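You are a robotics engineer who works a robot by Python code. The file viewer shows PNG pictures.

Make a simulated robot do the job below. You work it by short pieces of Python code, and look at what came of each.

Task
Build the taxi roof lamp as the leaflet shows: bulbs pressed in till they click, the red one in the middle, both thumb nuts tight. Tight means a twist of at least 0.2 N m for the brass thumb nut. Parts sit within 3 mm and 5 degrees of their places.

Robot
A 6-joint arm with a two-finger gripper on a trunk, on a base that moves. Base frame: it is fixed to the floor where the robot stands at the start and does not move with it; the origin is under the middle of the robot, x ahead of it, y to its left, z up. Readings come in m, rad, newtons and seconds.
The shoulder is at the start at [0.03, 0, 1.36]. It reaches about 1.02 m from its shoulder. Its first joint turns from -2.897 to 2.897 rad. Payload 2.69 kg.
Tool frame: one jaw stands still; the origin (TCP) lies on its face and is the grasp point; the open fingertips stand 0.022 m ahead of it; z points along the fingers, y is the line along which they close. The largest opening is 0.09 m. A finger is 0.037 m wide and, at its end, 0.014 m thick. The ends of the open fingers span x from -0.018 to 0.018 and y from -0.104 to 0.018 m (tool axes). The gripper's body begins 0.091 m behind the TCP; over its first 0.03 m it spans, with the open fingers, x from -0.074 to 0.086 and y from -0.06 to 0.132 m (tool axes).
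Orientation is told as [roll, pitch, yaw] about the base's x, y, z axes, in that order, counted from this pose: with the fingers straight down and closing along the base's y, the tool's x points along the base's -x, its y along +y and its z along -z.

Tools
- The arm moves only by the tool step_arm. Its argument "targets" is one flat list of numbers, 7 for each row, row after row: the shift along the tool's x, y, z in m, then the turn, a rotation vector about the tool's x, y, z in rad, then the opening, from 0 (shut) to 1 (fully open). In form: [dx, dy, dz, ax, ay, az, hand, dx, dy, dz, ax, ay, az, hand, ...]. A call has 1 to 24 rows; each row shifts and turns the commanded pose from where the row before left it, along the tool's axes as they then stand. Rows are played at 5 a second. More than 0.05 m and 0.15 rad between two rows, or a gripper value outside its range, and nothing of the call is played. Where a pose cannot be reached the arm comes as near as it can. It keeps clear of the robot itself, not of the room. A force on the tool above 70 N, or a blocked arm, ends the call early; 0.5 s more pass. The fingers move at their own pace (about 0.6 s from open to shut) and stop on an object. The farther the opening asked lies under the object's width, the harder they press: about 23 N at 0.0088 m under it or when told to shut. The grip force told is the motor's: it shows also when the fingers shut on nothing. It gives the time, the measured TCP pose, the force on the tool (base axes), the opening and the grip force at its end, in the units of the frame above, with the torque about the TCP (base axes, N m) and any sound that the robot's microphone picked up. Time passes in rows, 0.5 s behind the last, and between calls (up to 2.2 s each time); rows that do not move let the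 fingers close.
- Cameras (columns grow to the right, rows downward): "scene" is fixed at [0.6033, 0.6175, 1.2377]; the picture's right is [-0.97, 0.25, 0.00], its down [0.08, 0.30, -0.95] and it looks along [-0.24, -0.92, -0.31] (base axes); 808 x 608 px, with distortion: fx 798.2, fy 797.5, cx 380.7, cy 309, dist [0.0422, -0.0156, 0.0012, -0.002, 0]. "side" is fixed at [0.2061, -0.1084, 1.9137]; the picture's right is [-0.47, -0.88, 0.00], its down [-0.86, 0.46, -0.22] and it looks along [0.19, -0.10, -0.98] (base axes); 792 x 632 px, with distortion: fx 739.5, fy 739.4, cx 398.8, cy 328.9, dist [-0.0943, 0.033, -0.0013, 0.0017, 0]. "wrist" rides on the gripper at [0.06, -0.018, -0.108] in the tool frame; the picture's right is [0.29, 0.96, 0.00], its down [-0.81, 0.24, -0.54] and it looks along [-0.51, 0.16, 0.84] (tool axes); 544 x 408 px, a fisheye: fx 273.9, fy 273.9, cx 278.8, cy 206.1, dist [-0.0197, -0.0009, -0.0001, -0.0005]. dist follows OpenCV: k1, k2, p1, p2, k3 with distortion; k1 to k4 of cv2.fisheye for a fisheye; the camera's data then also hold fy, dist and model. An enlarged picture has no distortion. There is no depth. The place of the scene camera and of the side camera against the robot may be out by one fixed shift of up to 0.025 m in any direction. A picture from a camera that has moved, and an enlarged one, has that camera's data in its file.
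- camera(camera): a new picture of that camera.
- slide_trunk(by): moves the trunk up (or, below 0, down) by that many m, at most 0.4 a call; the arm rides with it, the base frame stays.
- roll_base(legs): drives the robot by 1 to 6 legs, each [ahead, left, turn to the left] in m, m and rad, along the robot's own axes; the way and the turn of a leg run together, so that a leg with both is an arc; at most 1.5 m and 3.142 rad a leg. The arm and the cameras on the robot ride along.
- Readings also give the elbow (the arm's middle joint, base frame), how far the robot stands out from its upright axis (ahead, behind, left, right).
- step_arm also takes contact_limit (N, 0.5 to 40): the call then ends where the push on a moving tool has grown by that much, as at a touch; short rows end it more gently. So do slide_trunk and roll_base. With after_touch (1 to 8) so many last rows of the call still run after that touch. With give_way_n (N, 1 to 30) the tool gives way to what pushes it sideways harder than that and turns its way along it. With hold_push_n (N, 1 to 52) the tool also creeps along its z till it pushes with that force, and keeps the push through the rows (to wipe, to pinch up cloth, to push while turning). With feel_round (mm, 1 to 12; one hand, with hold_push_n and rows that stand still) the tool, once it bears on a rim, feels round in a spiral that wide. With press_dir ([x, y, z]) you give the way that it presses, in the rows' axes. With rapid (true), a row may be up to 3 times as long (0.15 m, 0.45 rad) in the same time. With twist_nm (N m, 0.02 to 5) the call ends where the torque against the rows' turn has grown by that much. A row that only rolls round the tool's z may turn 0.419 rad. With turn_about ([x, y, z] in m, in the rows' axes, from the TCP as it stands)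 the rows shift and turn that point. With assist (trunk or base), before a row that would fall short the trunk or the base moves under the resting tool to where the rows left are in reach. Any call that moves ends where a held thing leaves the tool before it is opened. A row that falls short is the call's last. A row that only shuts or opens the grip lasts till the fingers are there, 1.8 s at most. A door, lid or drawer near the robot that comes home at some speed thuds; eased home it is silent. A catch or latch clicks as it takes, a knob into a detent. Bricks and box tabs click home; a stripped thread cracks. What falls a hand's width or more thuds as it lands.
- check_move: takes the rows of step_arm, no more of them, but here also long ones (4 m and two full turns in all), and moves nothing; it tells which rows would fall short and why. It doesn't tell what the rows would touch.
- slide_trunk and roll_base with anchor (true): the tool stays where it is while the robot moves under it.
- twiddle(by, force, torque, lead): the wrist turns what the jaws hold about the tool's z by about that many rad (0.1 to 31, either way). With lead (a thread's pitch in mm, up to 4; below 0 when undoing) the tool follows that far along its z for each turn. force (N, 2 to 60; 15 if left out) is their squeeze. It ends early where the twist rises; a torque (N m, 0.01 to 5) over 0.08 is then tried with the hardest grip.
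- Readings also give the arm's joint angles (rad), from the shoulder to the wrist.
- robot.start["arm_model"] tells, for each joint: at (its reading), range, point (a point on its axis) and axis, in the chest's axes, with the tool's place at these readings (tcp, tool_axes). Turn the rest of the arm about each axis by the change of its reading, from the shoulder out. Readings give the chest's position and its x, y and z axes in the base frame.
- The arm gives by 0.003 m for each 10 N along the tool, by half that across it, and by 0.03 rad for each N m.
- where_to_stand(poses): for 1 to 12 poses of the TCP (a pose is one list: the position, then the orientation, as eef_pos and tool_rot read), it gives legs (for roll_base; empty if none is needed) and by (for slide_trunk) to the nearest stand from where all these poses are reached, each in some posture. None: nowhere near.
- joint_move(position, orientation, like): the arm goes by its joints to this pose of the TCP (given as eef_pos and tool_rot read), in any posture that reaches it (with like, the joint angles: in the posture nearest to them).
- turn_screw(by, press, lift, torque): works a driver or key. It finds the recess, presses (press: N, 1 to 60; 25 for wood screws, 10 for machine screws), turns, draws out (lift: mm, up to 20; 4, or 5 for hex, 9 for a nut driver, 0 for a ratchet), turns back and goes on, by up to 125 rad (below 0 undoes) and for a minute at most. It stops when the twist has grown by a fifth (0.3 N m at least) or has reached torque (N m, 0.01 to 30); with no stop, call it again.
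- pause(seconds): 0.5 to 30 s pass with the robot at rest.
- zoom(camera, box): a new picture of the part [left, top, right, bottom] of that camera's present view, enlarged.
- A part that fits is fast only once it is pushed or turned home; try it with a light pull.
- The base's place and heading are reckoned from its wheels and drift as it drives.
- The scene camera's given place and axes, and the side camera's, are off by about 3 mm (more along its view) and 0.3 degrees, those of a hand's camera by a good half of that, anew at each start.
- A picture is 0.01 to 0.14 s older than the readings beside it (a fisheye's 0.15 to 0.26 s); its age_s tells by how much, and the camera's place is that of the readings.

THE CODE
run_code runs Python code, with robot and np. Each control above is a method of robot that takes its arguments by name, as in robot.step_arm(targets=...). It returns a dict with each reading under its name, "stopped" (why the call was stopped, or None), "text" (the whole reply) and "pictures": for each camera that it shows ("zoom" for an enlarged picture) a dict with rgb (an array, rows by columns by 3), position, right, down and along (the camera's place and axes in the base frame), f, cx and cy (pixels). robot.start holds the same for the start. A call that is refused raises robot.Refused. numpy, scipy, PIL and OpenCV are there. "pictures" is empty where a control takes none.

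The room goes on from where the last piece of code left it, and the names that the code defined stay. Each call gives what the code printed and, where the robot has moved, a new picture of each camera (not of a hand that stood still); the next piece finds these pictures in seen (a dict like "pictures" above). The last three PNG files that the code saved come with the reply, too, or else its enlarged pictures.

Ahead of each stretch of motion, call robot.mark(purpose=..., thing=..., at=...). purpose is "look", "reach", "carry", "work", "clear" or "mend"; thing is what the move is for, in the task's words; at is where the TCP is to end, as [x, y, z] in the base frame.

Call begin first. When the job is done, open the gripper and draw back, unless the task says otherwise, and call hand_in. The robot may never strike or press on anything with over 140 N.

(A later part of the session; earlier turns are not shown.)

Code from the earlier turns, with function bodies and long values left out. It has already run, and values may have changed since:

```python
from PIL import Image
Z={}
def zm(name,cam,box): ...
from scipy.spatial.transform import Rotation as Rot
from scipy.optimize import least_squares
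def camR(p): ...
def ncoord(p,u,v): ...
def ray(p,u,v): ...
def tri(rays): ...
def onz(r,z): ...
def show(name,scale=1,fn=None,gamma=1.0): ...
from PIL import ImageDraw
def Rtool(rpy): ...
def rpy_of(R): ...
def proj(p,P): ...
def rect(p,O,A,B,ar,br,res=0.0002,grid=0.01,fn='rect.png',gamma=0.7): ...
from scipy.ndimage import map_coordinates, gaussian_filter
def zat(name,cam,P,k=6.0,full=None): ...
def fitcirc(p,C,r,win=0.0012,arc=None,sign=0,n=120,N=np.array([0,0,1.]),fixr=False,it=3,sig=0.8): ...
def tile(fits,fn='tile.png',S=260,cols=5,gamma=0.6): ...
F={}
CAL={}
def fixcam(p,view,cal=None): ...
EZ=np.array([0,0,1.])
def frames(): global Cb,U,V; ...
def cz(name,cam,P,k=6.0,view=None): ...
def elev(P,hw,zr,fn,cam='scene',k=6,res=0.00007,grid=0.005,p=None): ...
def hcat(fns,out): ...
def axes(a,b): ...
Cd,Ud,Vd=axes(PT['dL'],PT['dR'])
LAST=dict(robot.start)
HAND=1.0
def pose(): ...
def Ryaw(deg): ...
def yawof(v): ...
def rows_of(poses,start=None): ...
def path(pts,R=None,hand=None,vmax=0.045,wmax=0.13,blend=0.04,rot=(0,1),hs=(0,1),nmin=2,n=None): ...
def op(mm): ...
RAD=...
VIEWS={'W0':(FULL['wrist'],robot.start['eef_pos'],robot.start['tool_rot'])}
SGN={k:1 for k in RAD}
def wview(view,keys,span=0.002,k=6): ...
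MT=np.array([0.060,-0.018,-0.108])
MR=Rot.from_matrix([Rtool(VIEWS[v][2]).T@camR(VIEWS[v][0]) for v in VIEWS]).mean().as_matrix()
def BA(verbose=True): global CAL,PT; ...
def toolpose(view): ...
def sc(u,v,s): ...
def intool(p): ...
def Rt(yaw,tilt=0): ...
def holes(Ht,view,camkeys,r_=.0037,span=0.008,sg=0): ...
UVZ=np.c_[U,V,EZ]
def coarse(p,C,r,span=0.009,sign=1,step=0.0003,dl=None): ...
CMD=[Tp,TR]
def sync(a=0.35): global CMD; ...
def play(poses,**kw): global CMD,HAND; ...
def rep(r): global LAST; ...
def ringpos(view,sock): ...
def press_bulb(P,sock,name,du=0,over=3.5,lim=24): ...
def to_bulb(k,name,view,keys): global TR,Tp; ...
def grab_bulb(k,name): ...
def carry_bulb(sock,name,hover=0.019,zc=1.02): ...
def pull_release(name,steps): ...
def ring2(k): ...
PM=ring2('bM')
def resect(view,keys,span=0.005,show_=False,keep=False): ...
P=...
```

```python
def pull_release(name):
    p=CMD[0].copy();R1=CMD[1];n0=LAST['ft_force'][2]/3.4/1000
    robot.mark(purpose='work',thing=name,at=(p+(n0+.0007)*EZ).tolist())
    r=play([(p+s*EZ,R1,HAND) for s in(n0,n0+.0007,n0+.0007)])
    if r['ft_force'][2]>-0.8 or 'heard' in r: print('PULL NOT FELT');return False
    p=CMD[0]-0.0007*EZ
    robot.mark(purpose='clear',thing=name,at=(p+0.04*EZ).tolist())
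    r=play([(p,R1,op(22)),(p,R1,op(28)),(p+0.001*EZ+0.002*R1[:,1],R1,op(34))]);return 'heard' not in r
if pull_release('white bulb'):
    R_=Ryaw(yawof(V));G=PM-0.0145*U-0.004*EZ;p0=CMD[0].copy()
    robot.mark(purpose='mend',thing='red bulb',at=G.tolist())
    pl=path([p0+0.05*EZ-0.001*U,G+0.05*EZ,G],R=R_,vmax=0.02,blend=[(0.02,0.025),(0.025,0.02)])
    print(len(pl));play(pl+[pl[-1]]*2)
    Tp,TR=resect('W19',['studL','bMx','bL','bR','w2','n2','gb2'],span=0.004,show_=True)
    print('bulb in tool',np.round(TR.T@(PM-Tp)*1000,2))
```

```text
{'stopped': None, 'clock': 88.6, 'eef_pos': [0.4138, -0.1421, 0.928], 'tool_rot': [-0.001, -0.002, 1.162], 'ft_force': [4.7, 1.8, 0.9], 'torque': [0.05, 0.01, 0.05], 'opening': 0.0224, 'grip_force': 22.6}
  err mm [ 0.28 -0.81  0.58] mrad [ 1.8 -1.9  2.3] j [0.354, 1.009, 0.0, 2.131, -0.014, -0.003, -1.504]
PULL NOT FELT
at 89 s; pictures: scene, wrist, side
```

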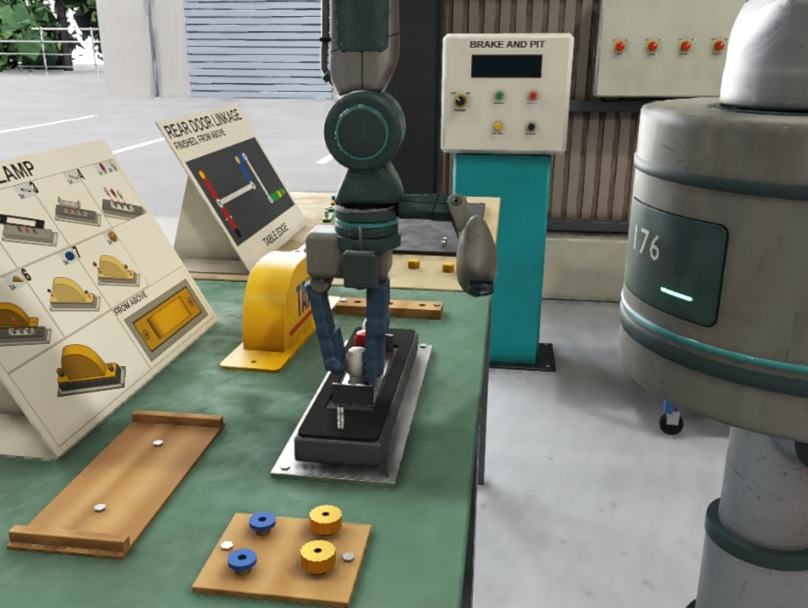

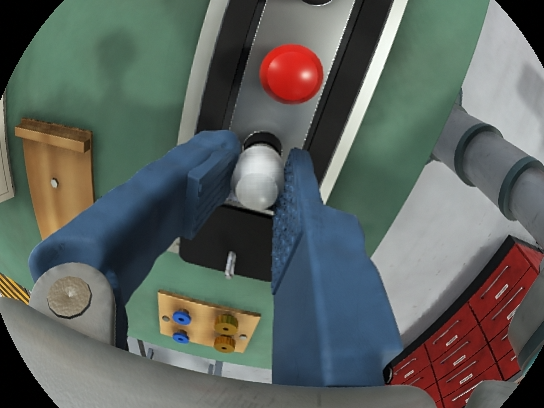

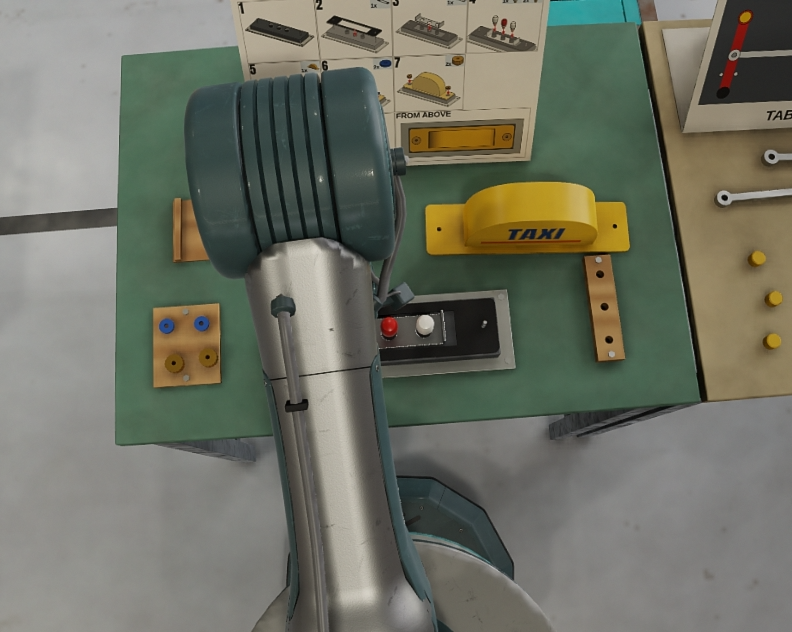

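```python
def pull_release(name,dz):
    f=np.array(LAST['ft_force']);p=CMD[0]+np.r_[f[:2],0]*0.00012;R1=CMD[1]
    robot.mark(purpose='work',thing=name,at=(p+dz[-1]/1000*EZ).tolist())
    r=play([(p+s/1000*EZ,R1,HAND) for s in list(dz)+[dz[-1]]])
    if r['ft_force'][2]>-0.8 or 'heard' in r: print('PULL NOT FELT');return False
    p=CMD[0]-0.0008*EZ
    robot.mark(purpose='clear',thing=name,at=(p+0.04*EZ).tolist())
    r=play([(p,R1,op(22)),(p,R1,op(28)),(p+0.001*EZ+0.002*R1[:,1],R1,op(34))]);return 'heard' not in r
def hop():
    global Tp,TR
    R_=Ryaw(yawof(V));G=PM-0.0145*U-0.004*EZ;p0=CMD[0].copy()
    robot.mark(purpose='mend',thing='red bulb',at=G.tolist())
    pl=path([p0+0.05*EZ-0.001*U,G+0.05*EZ,G],R=R_,vmax=0.02,blend=[(0.02,0.025),(0.025,0.02)])
    print(len(pl));play(pl+[pl[-1]]*2)
    Tp,TR=resect('W19',['studL','bMx','bL','bR','w2','n2','gb2'],span=0.004,show_=True)
    print('bulb in tool',np.round(TR.T@(PM-Tp)*1000,2))
if pull_release('white bulb',[0.9]): hop()
```

```text
{'stopped': None, 'clock': 89.1, 'eef_pos': [0.414, -0.1422, 0.9281], 'tool_rot': [0.002, -0.002, 1.162], 'ft_force': [2.7, -1.1, -1.9], 'torque': [-0.03, 0.04, 0.03], 'opening': 0.0224, 'grip_force': 21.7}
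  err mm [-0.08 -1.13 -0.22] mrad [3.  0.8 2.3] j [0.353, 1.009, 0.0, 2.128, -0.016, 0.003, -1.499]
{'stopped': None, 'clock': 90.7, 'eef_pos': [0.4116, -0.1395, 0.928], 'tool_rot': [0.005, 0.0, 1.16], 'ft_force': [0.1, -0.1, 0.3], 'torque': [-0.02, 0.04, 0.03], 'opening': 0.034, 'grip_force': 0.0}
  err mm [-0.65  0.77 -0.52] mrad [2.3 4.4 0.3] j [0.353, 1.007, 0.0, 2.133, -0.014, 0.003, -1.497]
9
{'stopped': None, 'clock': 93.0, 'eef_pos': [0.3905, -0.1866, 0.9305], 'tool_rot': [0.005, 0.0, 1.16], 'ft_force': [-0.1, 0.2, 0.6], 'torque': [-0.04, 0.0, 0.01], 'opening': 0.034, 'grip_force': 0.1}
  extra {'mean force': [-0.22, -0.33, -0.44]}
  err mm [0.05 0.5  0.12] mrad [2.  4.6 2. ] j [0.478, 1.002, 0.0, 2.136, -0.035, 0.007, -1.604]
resect {'bMx': 0.06, 'bL': 0.04, 'bR': 0.03, 'w2': 0.02, 'n2': 0.03, 'gb2': 0.05} unused ['studL']
 tool [ 0.3903 -0.1866  0.9302] [ 0.0051 -0.0015  1.1609] vs reading mm [-0.23  0.01 -0.29] vs cmd [-0.18  0.51 -0.17] [3.4 4.1 2.8]
bulb in tool [  0.44 -14.84  -4.25]
at 93 s; pictures: scene, wrist, side, tile0.png
```

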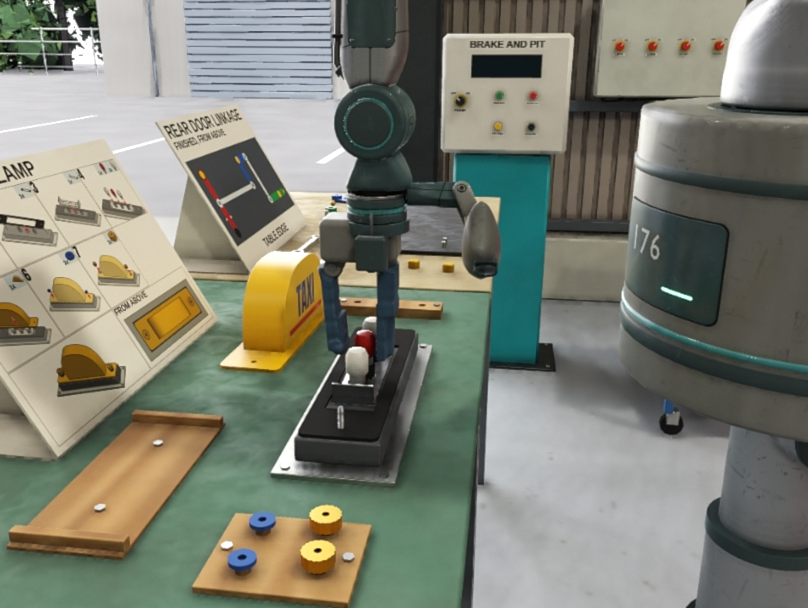

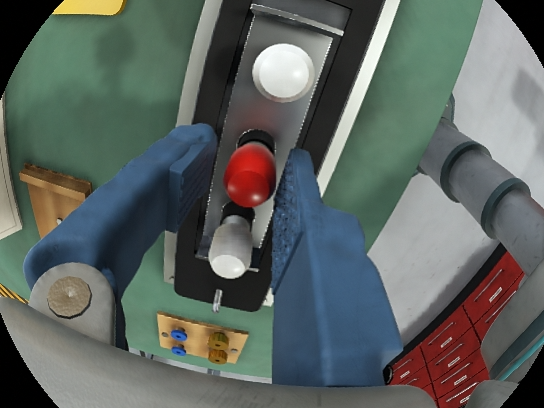

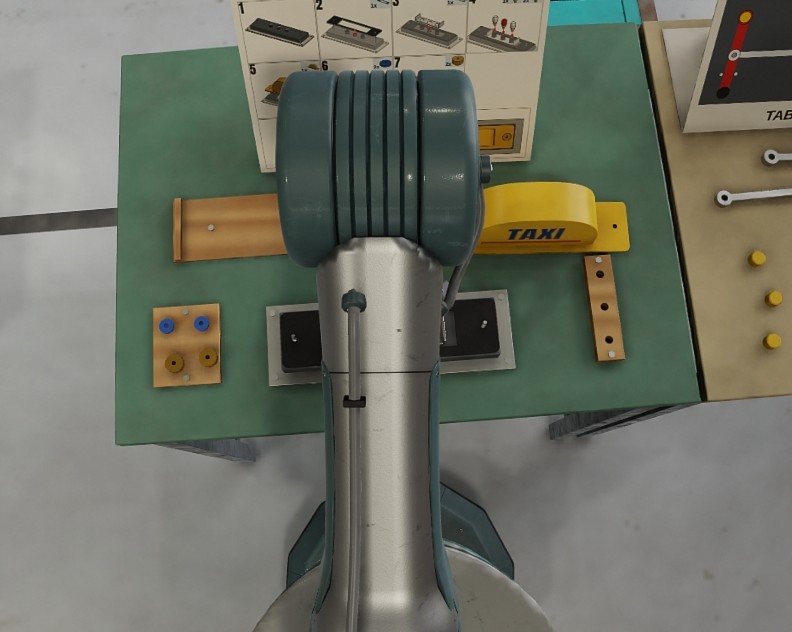

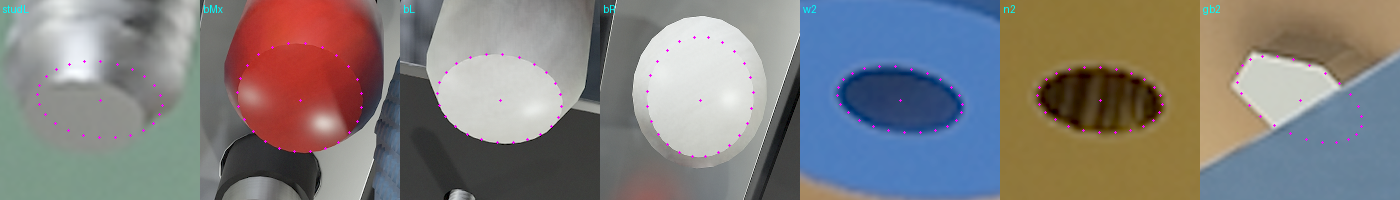

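```python
sync(0.4);R_=Ryaw(yawof(V))
G=PT['bM']+0.0014*EZ-0.0112*U-0.005*EZ
robot.mark(purpose='mend',thing='red bulb',at=G.tolist())
r=play([((Tp+G)/2,R_,op(31)),(G,R_,op(27.5)),(G,R_,op(24)),(G,R_,op(20.5)),(G,R_,op(17)),(G,R_,op(13.5))])
f=np.array(r['mean force']);G=G+np.r_[f[:2],0]*0.00012-0.0014*EZ
r=play([(G+z/1000*EZ,R_,HAND) for z in(4,9,12.5)])
robot.mark(purpose='work',thing='red bulb',at=G.tolist())
r=play([(G+z/1000*EZ,R_,HAND) for z in(10.5,7,3.5,1.5,0,-1.2,-2.4,-3.6)],contact_limit=24)
_=elev(PT['sockM'],0.03,(0.885,0.955),'e1.png',res=0.0001)
```

```text
{'stopped': None, 'clock': 94.7, 'eef_pos': [0.3941, -0.1872, 0.9312], 'tool_rot': [0.003, 0.0, 1.16], 'ft_force': [1.3, -0.1, -0.5], 'torque': [0.0, 0.02, -0.02], 'opening': 0.0224, 'grip_force': 22.7}
  extra {'mean force': [0.01, 0.09, -0.02]}
  err mm [0.95 1.04 1.79] mrad [1.2 2.7 2. ] j [0.478, 1.004, 0.0, 2.129, -0.03, 0.01, -1.609]
{'stopped': None, 'clock': 95.6, 'eef_pos': [0.3919, -0.1888, 0.9417], 'tool_rot': [0.003, 0.0, 1.16], 'ft_force': [0.0, 1.0, 0.4], 'torque': [-0.01, -0.02, 0.0], 'opening': 0.0224, 'grip_force': 22.3}
  err mm [-1.25 -0.57  1.19] mrad [1.2 2.7 2. ] j [0.48, 0.974, 0.0, 2.143, -0.023, 0.024, -1.618]
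{'stopped': None, 'clock': 97.5, 'eef_pos': [0.3927, -0.1891, 0.9294], 'tool_rot': [0.004, 0.0, 1.163], 'ft_force': [0.7, 2.7, 12.6], 'torque': [0.0, 0.01, 0.04], 'opening': 0.0224, 'grip_force': 21.4}
  extra {'heard': 'snap'}
  err mm [-0.45 -0.87  4.99] mrad [1.6 3.7 5. ] j [0.48, 1.009, 0.0, 2.124, -0.031, 0.007, -1.611]
at 98 s; pictures: scene, wrist, side, e1.png
```

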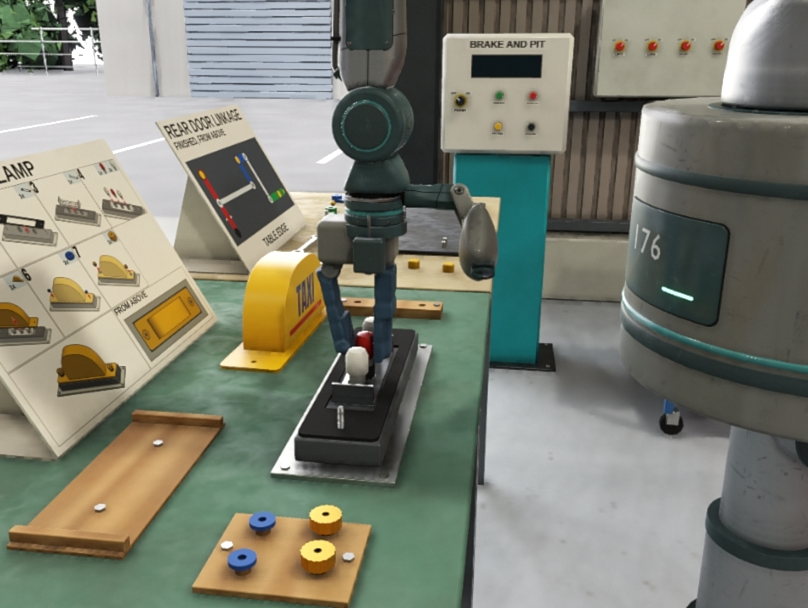

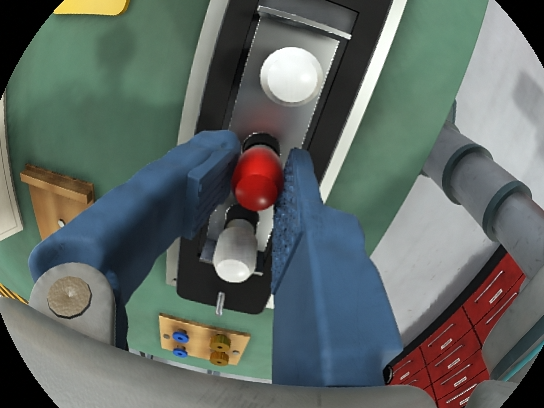

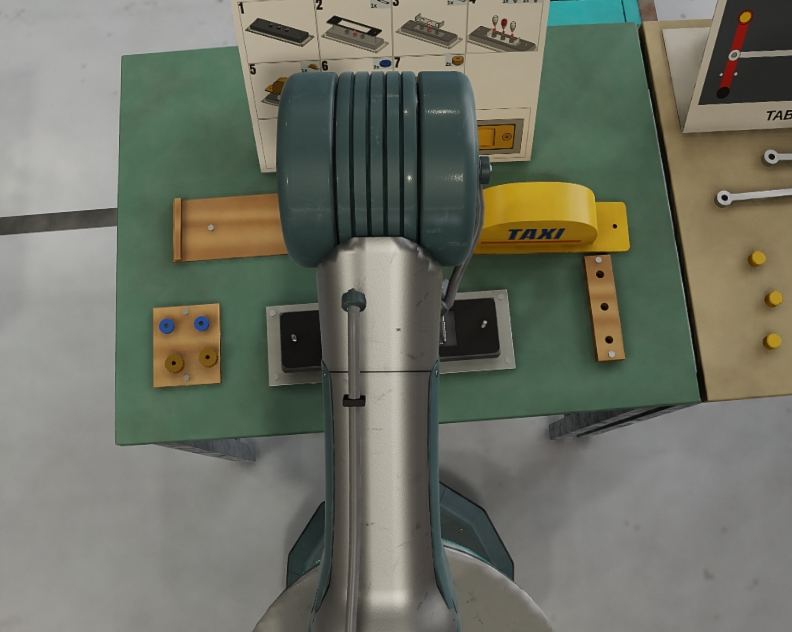

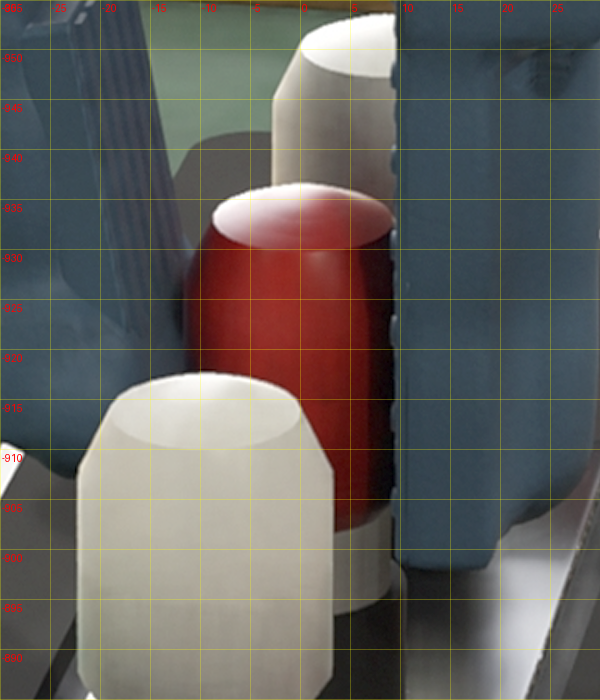

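```python
def to_dome():
    global Tp,TR,Cd,Ud,Vd
    Cd,Ud,Vd=axes(PT['dL'],PT['dR'])
    R_=Ryaw(yawof(Vd));G=Cd-0.0315*Ud+0.099*EZ;p0=CMD[0].copy()
    robot.mark(purpose='reach',thing='dome',at=G.tolist())
    pl=path([np.r_[p0[:2],1.02]-0.001*U,np.r_[G[:2],1.03],G],R=R_,hand=op(70),vmax=0.036,blend=[(0.055,0.1),(0.1,0.045)],hs=(0.15,0.6))
    print(len(pl));play(pl+[pl[-1]]*2)
    Tp,TR=resect('W20',['bR','bM','bL','bb1','bb2','gb1','gb2','studR'],span=0.004,show_=True)
    print('dome in tool',np.round(TR.T@(Cd+0.103*EZ-Tp)*1000,2))
    for k in('bR','bM','bL'): ring2(k)
if pull_release('red bulb',[4.2,5.2]): to_dome()
```

```text
{'stopped': None, 'clock': 98.2, 'eef_pos': [0.3929, -0.1891, 0.9295], 'tool_rot': [0.005, 0.0, 1.166], 'ft_force': [4.4, 2.1, -4.6], 'torque': [0.04, 0.08, 0.04], 'opening': 0.0224, 'grip_force': 22.6}
  err mm [-0.34 -1.19 -0.11] mrad [2.  4.6 8. ] j [0.48, 1.007, 0.0, 2.128, -0.03, 0.009, -1.613]
{'stopped': None, 'clock': 100.0, 'eef_pos': [0.3911, -0.1886, 0.9303], 'tool_rot': [0.0, -0.001, 1.159], 'ft_force': [-0.2, 0.0, 0.7], 'torque': [0.02, 0.0, 0.03], 'opening': 0.0336, 'grip_force': 0.0}
  err mm [-0.31 -1.49  0.49] mrad [ 0.9 -0.4  1. ] j [0.48, 1.004, 0.0, 2.138, -0.035, -0.003, -1.606]
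14
{'stopped': None, 'clock': 103.4, 'eef_pos': [0.4273, -0.4442, 0.9525], 'tool_rot': [0.0, 0.0, 1.1], 'ft_force': [0.5, 0.3, 0.3], 'torque': [0.03, -0.01, 0.01], 'opening': 0.0689, 'grip_force': 0.0}
  extra {'mean force': [0.35, -0.46, -0.07]}
  err mm [-0.73  0.07 -0.52] mrad [ 0.   0.  -6.1] j [0.841, 1.11, 0.0, 1.539, 0.0, 0.489, -1.944]
resect {'bb1': 0.35, 'bb2': 0.15, 'studR': 0.05} unused ['bR', 'bM', 'bL', 'gb1', 'gb2']
 tool [ 0.4268 -0.4453  0.9525] [-0.0011 -0.0019  1.108 ] vs reading mm [-0.5  -1.09 -0.02] vs cmd [-1.23 -1.01 -0.54] [ 1.2 -1.8  1.9]
dome in tool [ -1.4  -32.16  -4.5 ]
bR [-0.01  0.01  0.19] 0.05
bM [ 0.06 -0.04  0.21] 0.03
bL [ 0.01 -0.04  0.16] 0.01
at 103 s; pictures: scene, wrist, side, tile0.png, tile.png
```

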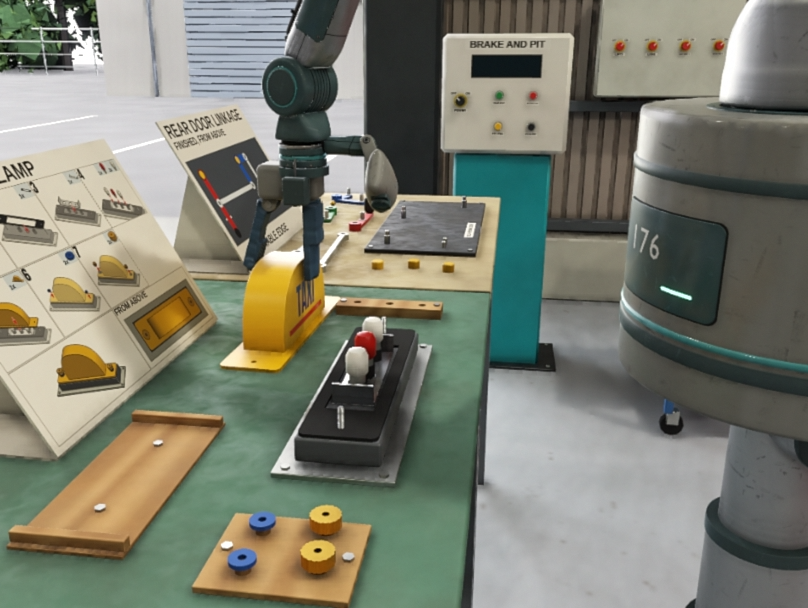

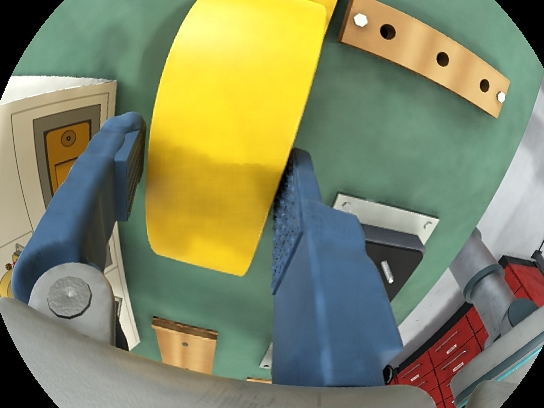

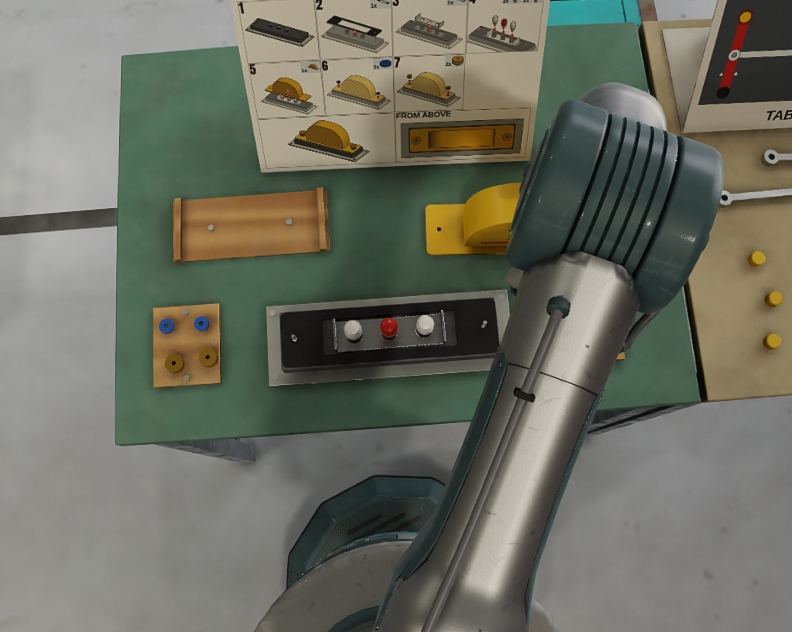

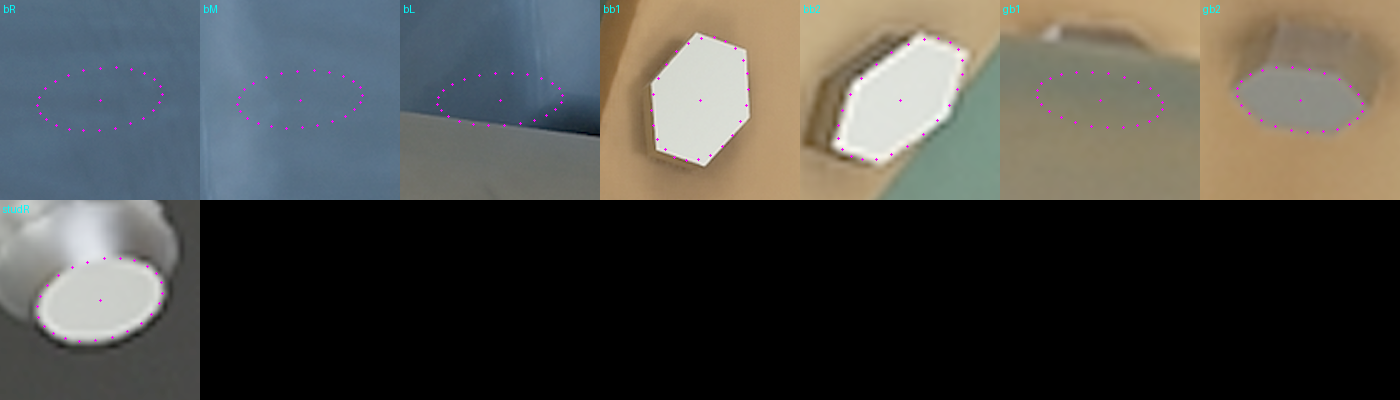

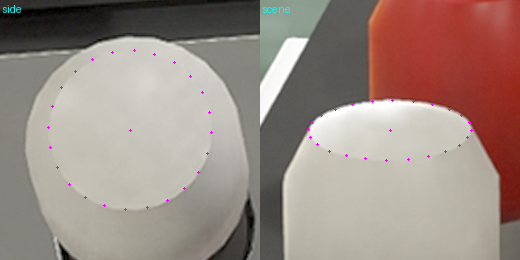

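```python
sync(0.4);R_=Ryaw(yawof(Vd))
G=Cd-0.0285*Ud+0.099*EZ
robot.mark(purpose='reach',thing='dome',at=G.tolist())
r=play([((Tp+G)/2,R_,op(66)),(G,R_,op(62)),(G,R_,op(58.5)),(G,R_,op(55)),(G,R_,op(51.5)),(G,R_,op(48))])
Tp,TR=resect('W21',['bb1','bb2','gb2','studR'],span=0.004)
Ht={'dL':TR.T@(PT['dL']-Tp)}
ry=holes(Ht,'W21',[('scene','dL'),('side','dL')],span=0.005,sg=1)
P,e=tri(ry['dL']);print(np.round((P-PT['dL'])@np.c_[Ud,Vd,EZ]*1000,2),e,np.round(TR.T@(P-Tp)*1000,2))
zm('t','scene',[190,215,370,385]);show('t',1.2,gamma=0.8)
```

```text
{'stopped': None, 'clock': 106.4, 'eef_pos': [0.4297, -0.4445, 0.9528], 'tool_rot': [0.004, -0.001, 1.1], 'ft_force': [-1.3, 0.5, -0.4], 'torque': [0.3, -0.24, 0.07], 'opening': 0.0586, 'grip_force': 22.8}
  extra {'mean force': [-0.11, -0.12, 0.01]}
  err mm [-1.01  1.12 -0.22] mrad [ 2.7  3.1 -6.1] j [0.838, 1.112, 0.0, 1.529, 0.0, 0.503, -1.939]
resect {'bb1': 0.09, 'bb2': 0.05, 'studR': 0.01} unused ['gb2']
 tool [ 0.4311 -0.4451  0.9535] [ 0.0029 -0.0025  1.1009] vs reading mm [ 1.45 -0.62  0.7 ] vs cmd [0.43 0.5  0.48] [ 3.5  1.5 -5.1]
scene dL 7.32 0.017 True
side dL 7.39 0.014 True
[-0.23  0.36  0.14] [np.float64(1.2494562309109544e-05), np.float64(1.2494562309012107e-05)] [-134.62  -27.71   99.6 ]
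at 106 s; pictures: scene, wrist, side, tile.png, v_t.png
```

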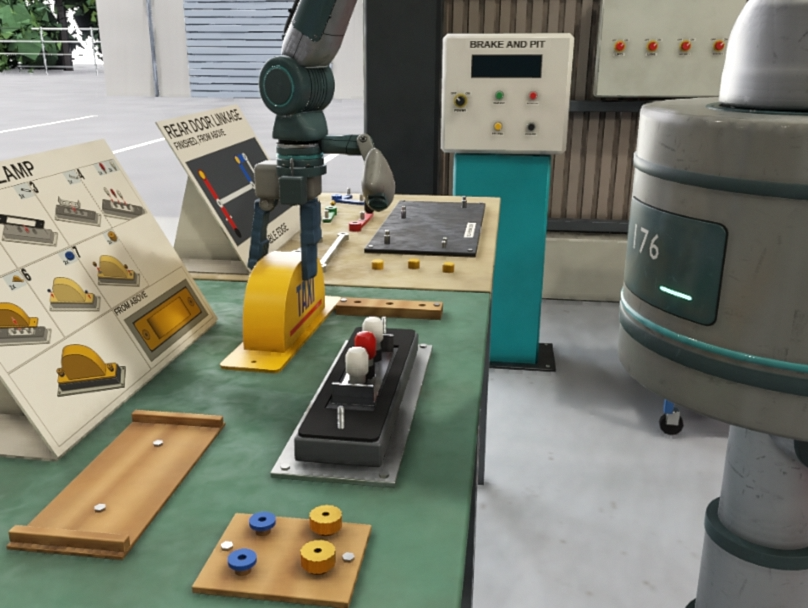

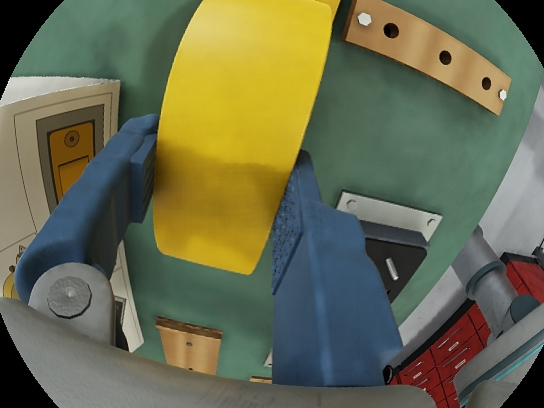

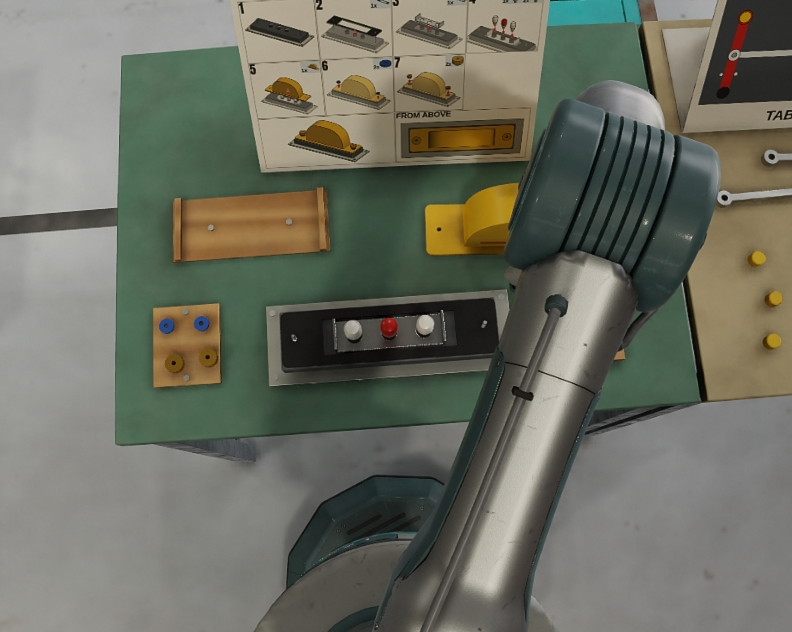

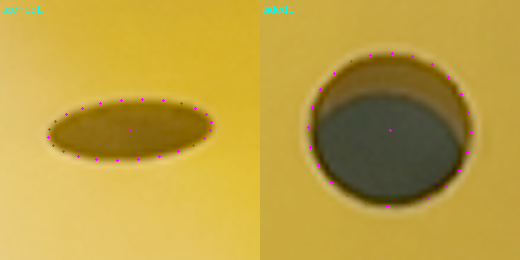

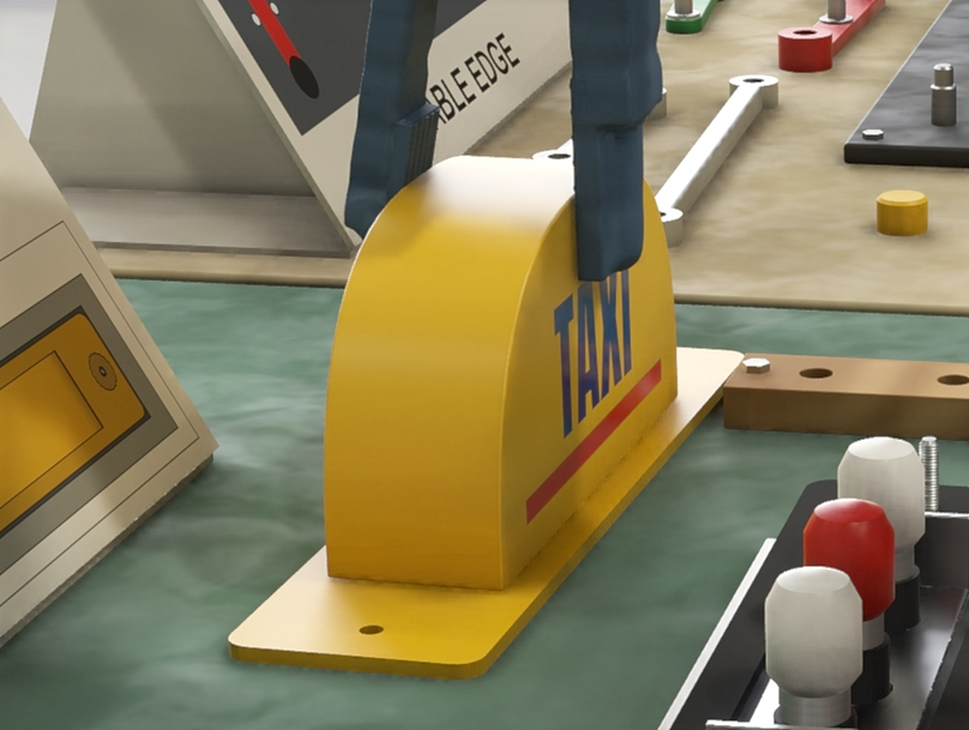

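```python
Ht={'dL':np.array([-134.6,-27.9,99.6])/1000,'dR':np.array([135.4,-28.3,99.3])/1000};Dt=(Ht['dL']+Ht['dR'])/2
sync(0.5);R_=Ryaw(yawof(V))
G=Cb+0.011*EZ-R_@Dt;p0=CMD[0].copy();zc=0.98+0.1045
robot.mark(purpose='carry',thing='dome',at=(G-0.028*EZ).tolist())
pl=path([np.r_[p0[:2],zc]+0.002*Ud,np.r_[G[:2],zc],G],R=R_,vmax=0.03,blend=[(0.085,0.12),(0.08,0.03)],rot=(0.15,0.75))
print(len(pl),robot.check_move(targets=rows_of(pl))['text'])
r=play(pl+[pl[-1]]*min(2,24-len(pl)))
Tp,TR=resect('W22',['gb1','gb2','w1','w2','n1','n2'],span=0.005,show_=True)
ry=holes(Ht,'W22',[('scene','dL'),('side','dL'),('side','dR')],span=0.006,sg=1)
```

```text
19 every row is in reach
{'stopped': None, 'clock': 110.7, 'eef_pos': [0.3766, -0.1815, 1.019], 'tool_rot': [0.0, -0.001, 1.155], 'ft_force': [0.4, -0.1, -2.7], 'torque': [0.03, 0.01, -0.02], 'opening': 0.0586, 'grip_force': 22.3}
  extra {'mean force': [0.16, -0.24, -2.11]}
  err mm [-1.24 -0.42  1.51] mrad [ 0.9 -0.4 -3. ] j [0.483, 0.761, 0.0, 2.272, 0.014, 0.105, -1.653]
resect {'w1': 0.05, 'w2': 0.04, 'n1': 0.06, 'n2': 0.04} unused ['gb1', 'gb2']
 tool [ 0.3769 -0.1817  1.0188] [-0.0014 -0.0013  1.1554] vs reading mm [ 0.32 -0.16 -0.24] vs cmd [-0.92 -0.57  1.27] [ 0.6 -1.8 -2.6]
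scene dL 7.38 0.017 True
side dL 7.38 0.013 True
side dR 7.31 0.061 True
at 111 s; pictures: scene, wrist, side, tile0.png, tile.png
```

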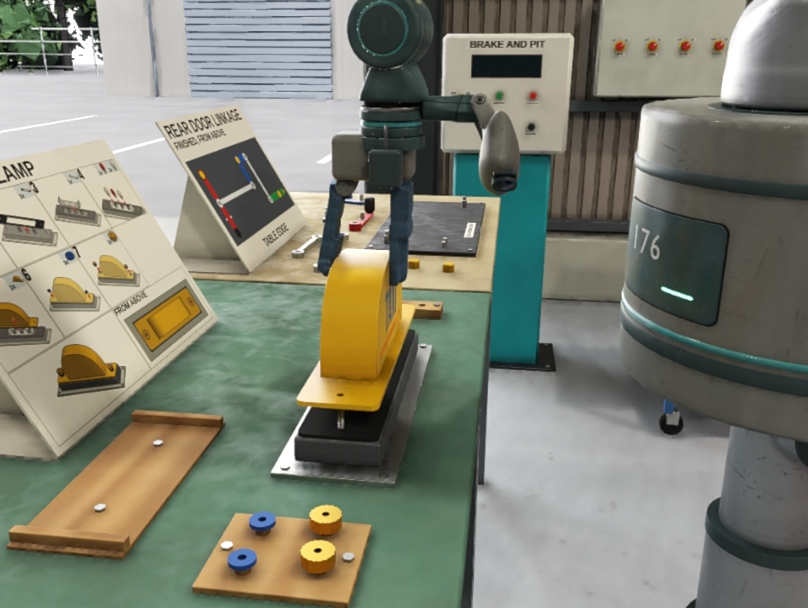

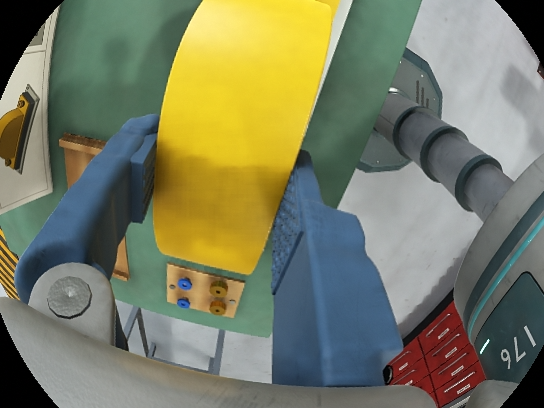

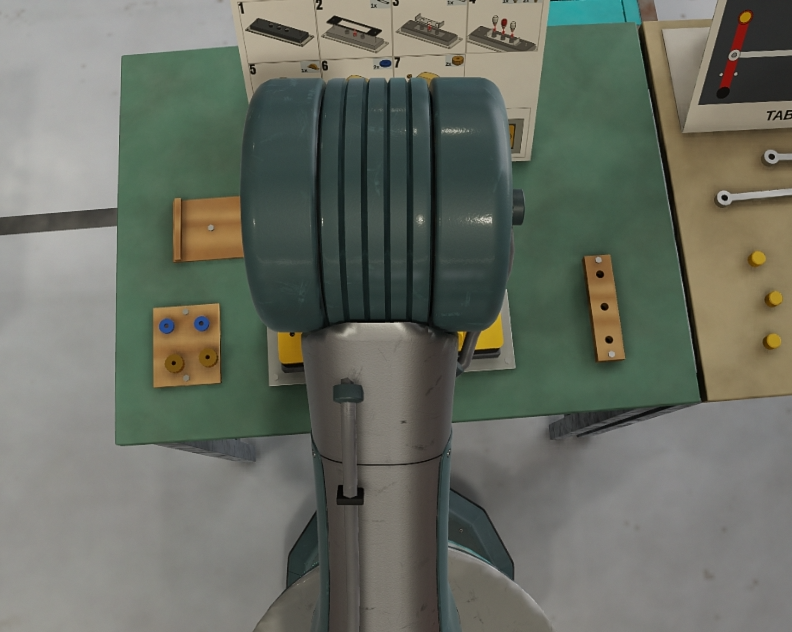

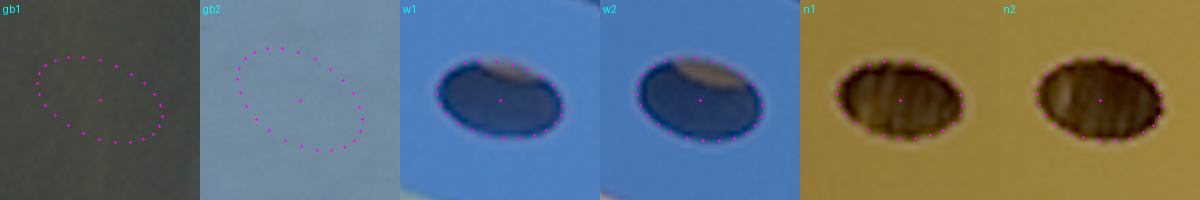

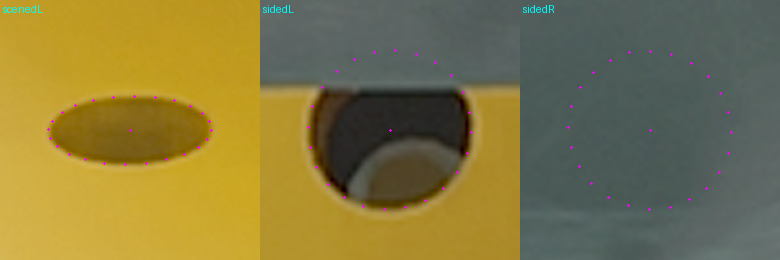

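```python
def outline(a,b,rc,ds=0.0015):
    pts=[]
    for su in(1,-1):
        pts+=[(su*a,v,su,0) for v in np.linspace(-(b-rc),b-rc,150)]
        pts+=[(u,su*b,0,su) for u in np.linspace(-(a-rc),a-rc,40)]
        for sv in(1,-1):
            pts+=[(su*(a-rc+rc*np.cos(t)),sv*(b-rc+rc*np.sin(t)),su*np.cos(t),sv*np.sin(t)) for t in np.linspace(0,np.pi/2,20)]
    q=np.array(pts);return np.c_[q[:,:2],0*q[:,0]],np.c_[q[:,2:],0*q[:,0]]
def fitflange(pics,C,Rm,dims,holerays=[],freedims=False):
    ch=[]
    for p in pics:
        a=p['rgb'].astype(float);ch.append(gaussian_filter(a[...,0]-a[...,2],0.8))
    x=np.zeros(10)
    def model(x):
        d=np.array(dims)+x[6:];Q,N=outline(*d[:3]);R=Rm@Rot.from_rotvec(x[3:6]).as_matrix();c=C+Rm@x[:3];return c,R,c+Q@R.T,N@R.T,d
    for win in(0.003,0.0015,0.0007):
        c,R,Q,N,d=model(x);obs=[]
        for p,g in zip(pics,ch):
            bot=((p['position']-Q)*N).sum(1)>0;E=Q-np.outer(bot,R[:,2])*d[3];T=np.cross(R[:,2],N)
            uv=proj(p,E);t=proj(p,E+1e-4*T)-uv;n=np.c_[t[:,1],-t[:,0]];n/=np.linalg.norm(n,axis=1)[:,None]
            n*=np.sign(((proj(p,E+1e-4*(N+np.outer(1-2*bot,R[:,2])*0.0))-uv)*n).sum(1))[:,None]
            wpx=win*p['f']/np.linalg.norm(p['position']-c);s=np.linspace(-wpx,wpx,81);S=uv[:,None]+s[None,:,None]*n[:,None]
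            Hh,Ww=g.shape;ins=(uv[:,0]>wpx)&(uv[:,0]<Ww-wpx)&(uv[:,1]>wpx)&(uv[:,1]<Hh-wpx)
            val=map_coordinates(g,[S[...,1],S[...,0]],order=3,prefilter=False,mode='nearest');gr=-np.gradient(val,axis=1)/(s[1]-s[0]);k=gr.argmax(1)
            ok=ins&(gr.max(1)>12)&(k>0)&(k<80)&(val[:,-1]<35)&(val[:,0]>50)
            e=S[np.arange(len(k)),k];obs.append((p,bot,ok,e,n))
        def res(x):
            c,R,Q,N,d=model(x);out=[]
            for p,bot,ok,e,n in obs:
                E=Q-np.outer(bot,R[:,2])*d[3];out.append(((proj(p,E[ok])-e[ok])*n[ok]).sum(1)/0.4 if ok.any() else [])
            for sgn,(o,dd) in holerays:
                e=c+R[:,1]*0.135*sgn-o;out.append((e-dd*(e@dd))/2e-5)
            out.append(x[6:]/(0.002 if freedims else 1e-7));return np.concatenate(out)
        s_=least_squares(res,x,x_scale=1e-3,loss='soft_l1');x=s_.x
    c,R,Q,N,d=model(x);print('n',[int(o[2].sum()) for o in obs],'med px',round(np.median(np.abs(s_.fun))*0.4,2),'dims',d*1000)
    return c,R,d,obs
ref=[fixcam(Z[n],v) for n,v in(('side_dL','side'),('side_dR','side'),('scene_dL','scene'),('c_dome','scene'))]
hr=[(1,ray(fixcam(F['side','dL']['p'],'side'),*F['side','dL']['uv'])),(1,ray(fixcam(F['scene','dL']['p'],'scene'),*F['scene','dL']['uv'])),(-1,ray(fixcam(F['side','dR']['p'],'side'),*F['side','dR']['uv']))]
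c,R,DIM,_=fitflange(ref,Cd,np.c_[Ud,Vd,EZ],(0.04,0.155,0.009,0.005),hr,True)
print(np.round((c-Cd)*1000,2),Rot.from_matrix(np.c_[Ud,Vd,EZ].T@R).as_rotvec())
def domepose():
    C0=Tp+TR@Dt
    pics=[cz('f1','side',C0+0.125*V-0.02*U),cz('f2','side',C0-0.125*V-0.02*U),cz('f3','scene',C0+0.11*V),cz('f4','scene',C0-0.08*V-0.03*U)]
    c,R,d,obs=fitflange(pics,C0,UVZ,DIM,[(1,q) for q in ry['dL']])
    for s,k in((1,'studL'),(-1,'studR')): print(k,np.round((c+s*0.135*R[:,1]-0.005*R[:,2]-PT[k])@UVZ*1000,2))
    print('rot',Rot.from_matrix(UVZ.T@R).as_rotvec())
    fn=[]
    for i in(1,3):
        p,bot,ok,e,n=obs[i];im=Image.fromarray(p['rgb']);dd=ImageDraw.Draw(im)
        for u,v in e[ok]: dd.ellipse([u-1,v-1,u+1,v+1],fill=(255,0,255))
        im.save(f'{i}.png');fn.append(f'{i}.png')
    hcat(fn,'e1.png');return c,R
c,R=domepose()
```

```text
n [164, 130, 182, 204] med px 0.1 dims [ 40.0087 155.0051   8.234    5.0375]
[-0.01 -0.07 -0.01] [ 0.0005 -0.0003  0.0002]
n [56, 64, 182, 92] med px 0.08 dims [ 40.0087 155.0051   8.234    5.0375]
studL [ 0.43 -0.83  7.02]
studR [ 0.8  -0.84  6.99]
rot [ 0.0001 -0.0069  0.0014]
at 111 s; pictures: e1.png
```

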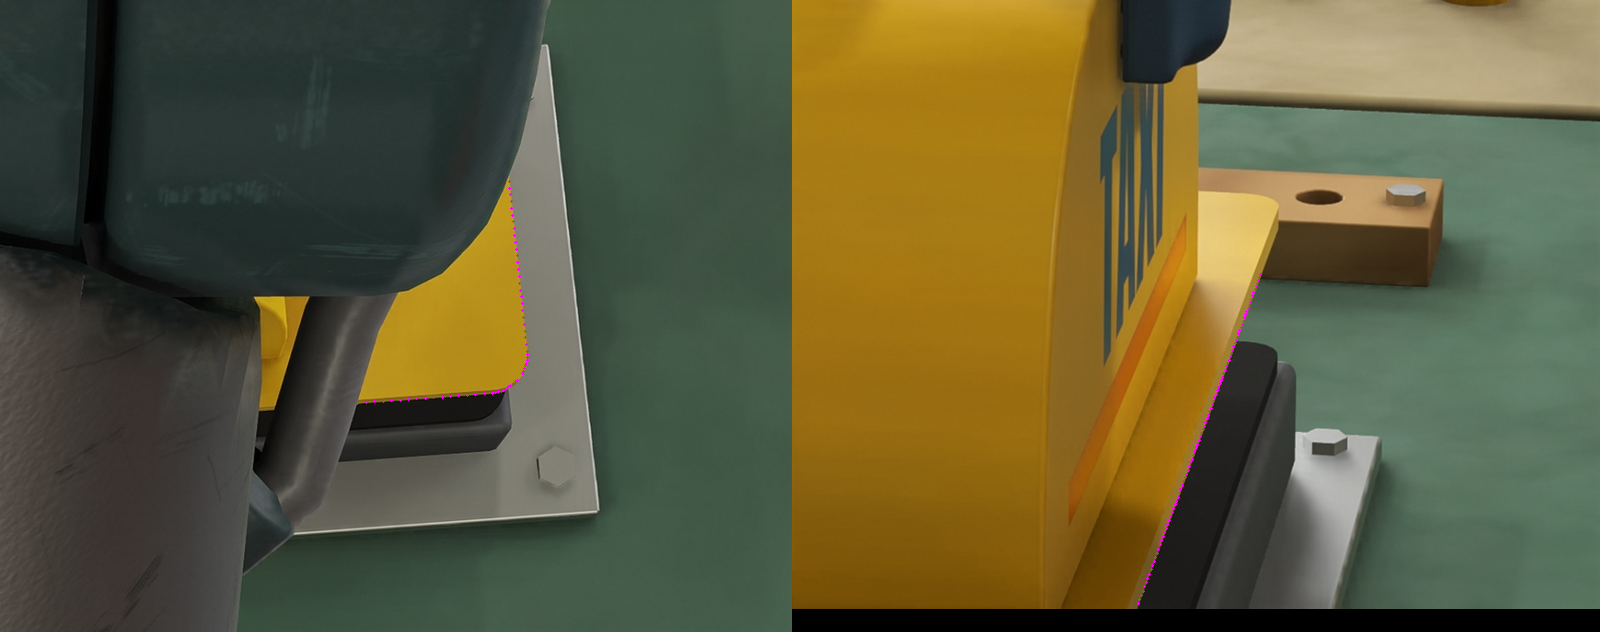

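```python
sync(0.3);R1=Rot.from_euler('z',-0.001).as_matrix()@CMD[1]
G=Tp-0.0005*U+0.0008*V-0.007*EZ
robot.mark(purpose='carry',thing='dome',at=(G-0.022*EZ).tolist())
r=play([(G+z/1000*EZ,R1,HAND) for z in(5.5,3.5,1.5,-0.5,-2.5,-6,-10.5,-15,-18.5,-21,-22.2,-23.2)],contact_limit=5)
Tp,TR=resect('W23',['w1','w2','n1','n2'],span=0.005)
C0=Tp+TR@Dt;ry={'dL':[]}
c,R=domepose()
zm('t','scene',[270,330,420,480]);show('t',1,gamma=0.7)
```

```text
{'stopped': "stopped in row 12: the force on the tool changed by as much as was asked; the commanded pose now lies on the row's line, as far along as the tool got", 'clock': 113.7, 'eef_pos': [0.3762, -0.179, 0.989], 'tool_rot': [0.0, -0.001, 1.155], 'ft_force': [-0.5, -0.2, -2.5], 'torque': [0.02, 0.04, 0.02], 'opening': 0.0586, 'grip_force': 22.4}
  err mm [0. 0. 0.] mrad [ 0.7  0.1 -1.3] j [0.478, 0.84, 0.0, 2.25, 0.023, 0.049, -1.656]
resect {'w1': 0.05, 'w2': 0.03, 'n1': 0.04, 'n2': 0.07} unused []
 tool [ 0.3771 -0.1797  0.9894] [-0.0014 -0.0024  1.1564] vs reading mm [ 0.88 -0.68  0.36] vs cmd [ 0.88 -0.68  0.36] [ 1.4 -1.7  0.2]
n [113, 122, 201, 131] med px 0.09 dims [ 40.0087 155.0051   8.234    5.0375]
studL [ -0.49   0.9  -21.86]
studR [ -0.31   0.89 -21.57]
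rot [-0.0011 -0.0053  0.0007]
at 114 s; pictures: scene, wrist, side, e1.png, v_t.png
```

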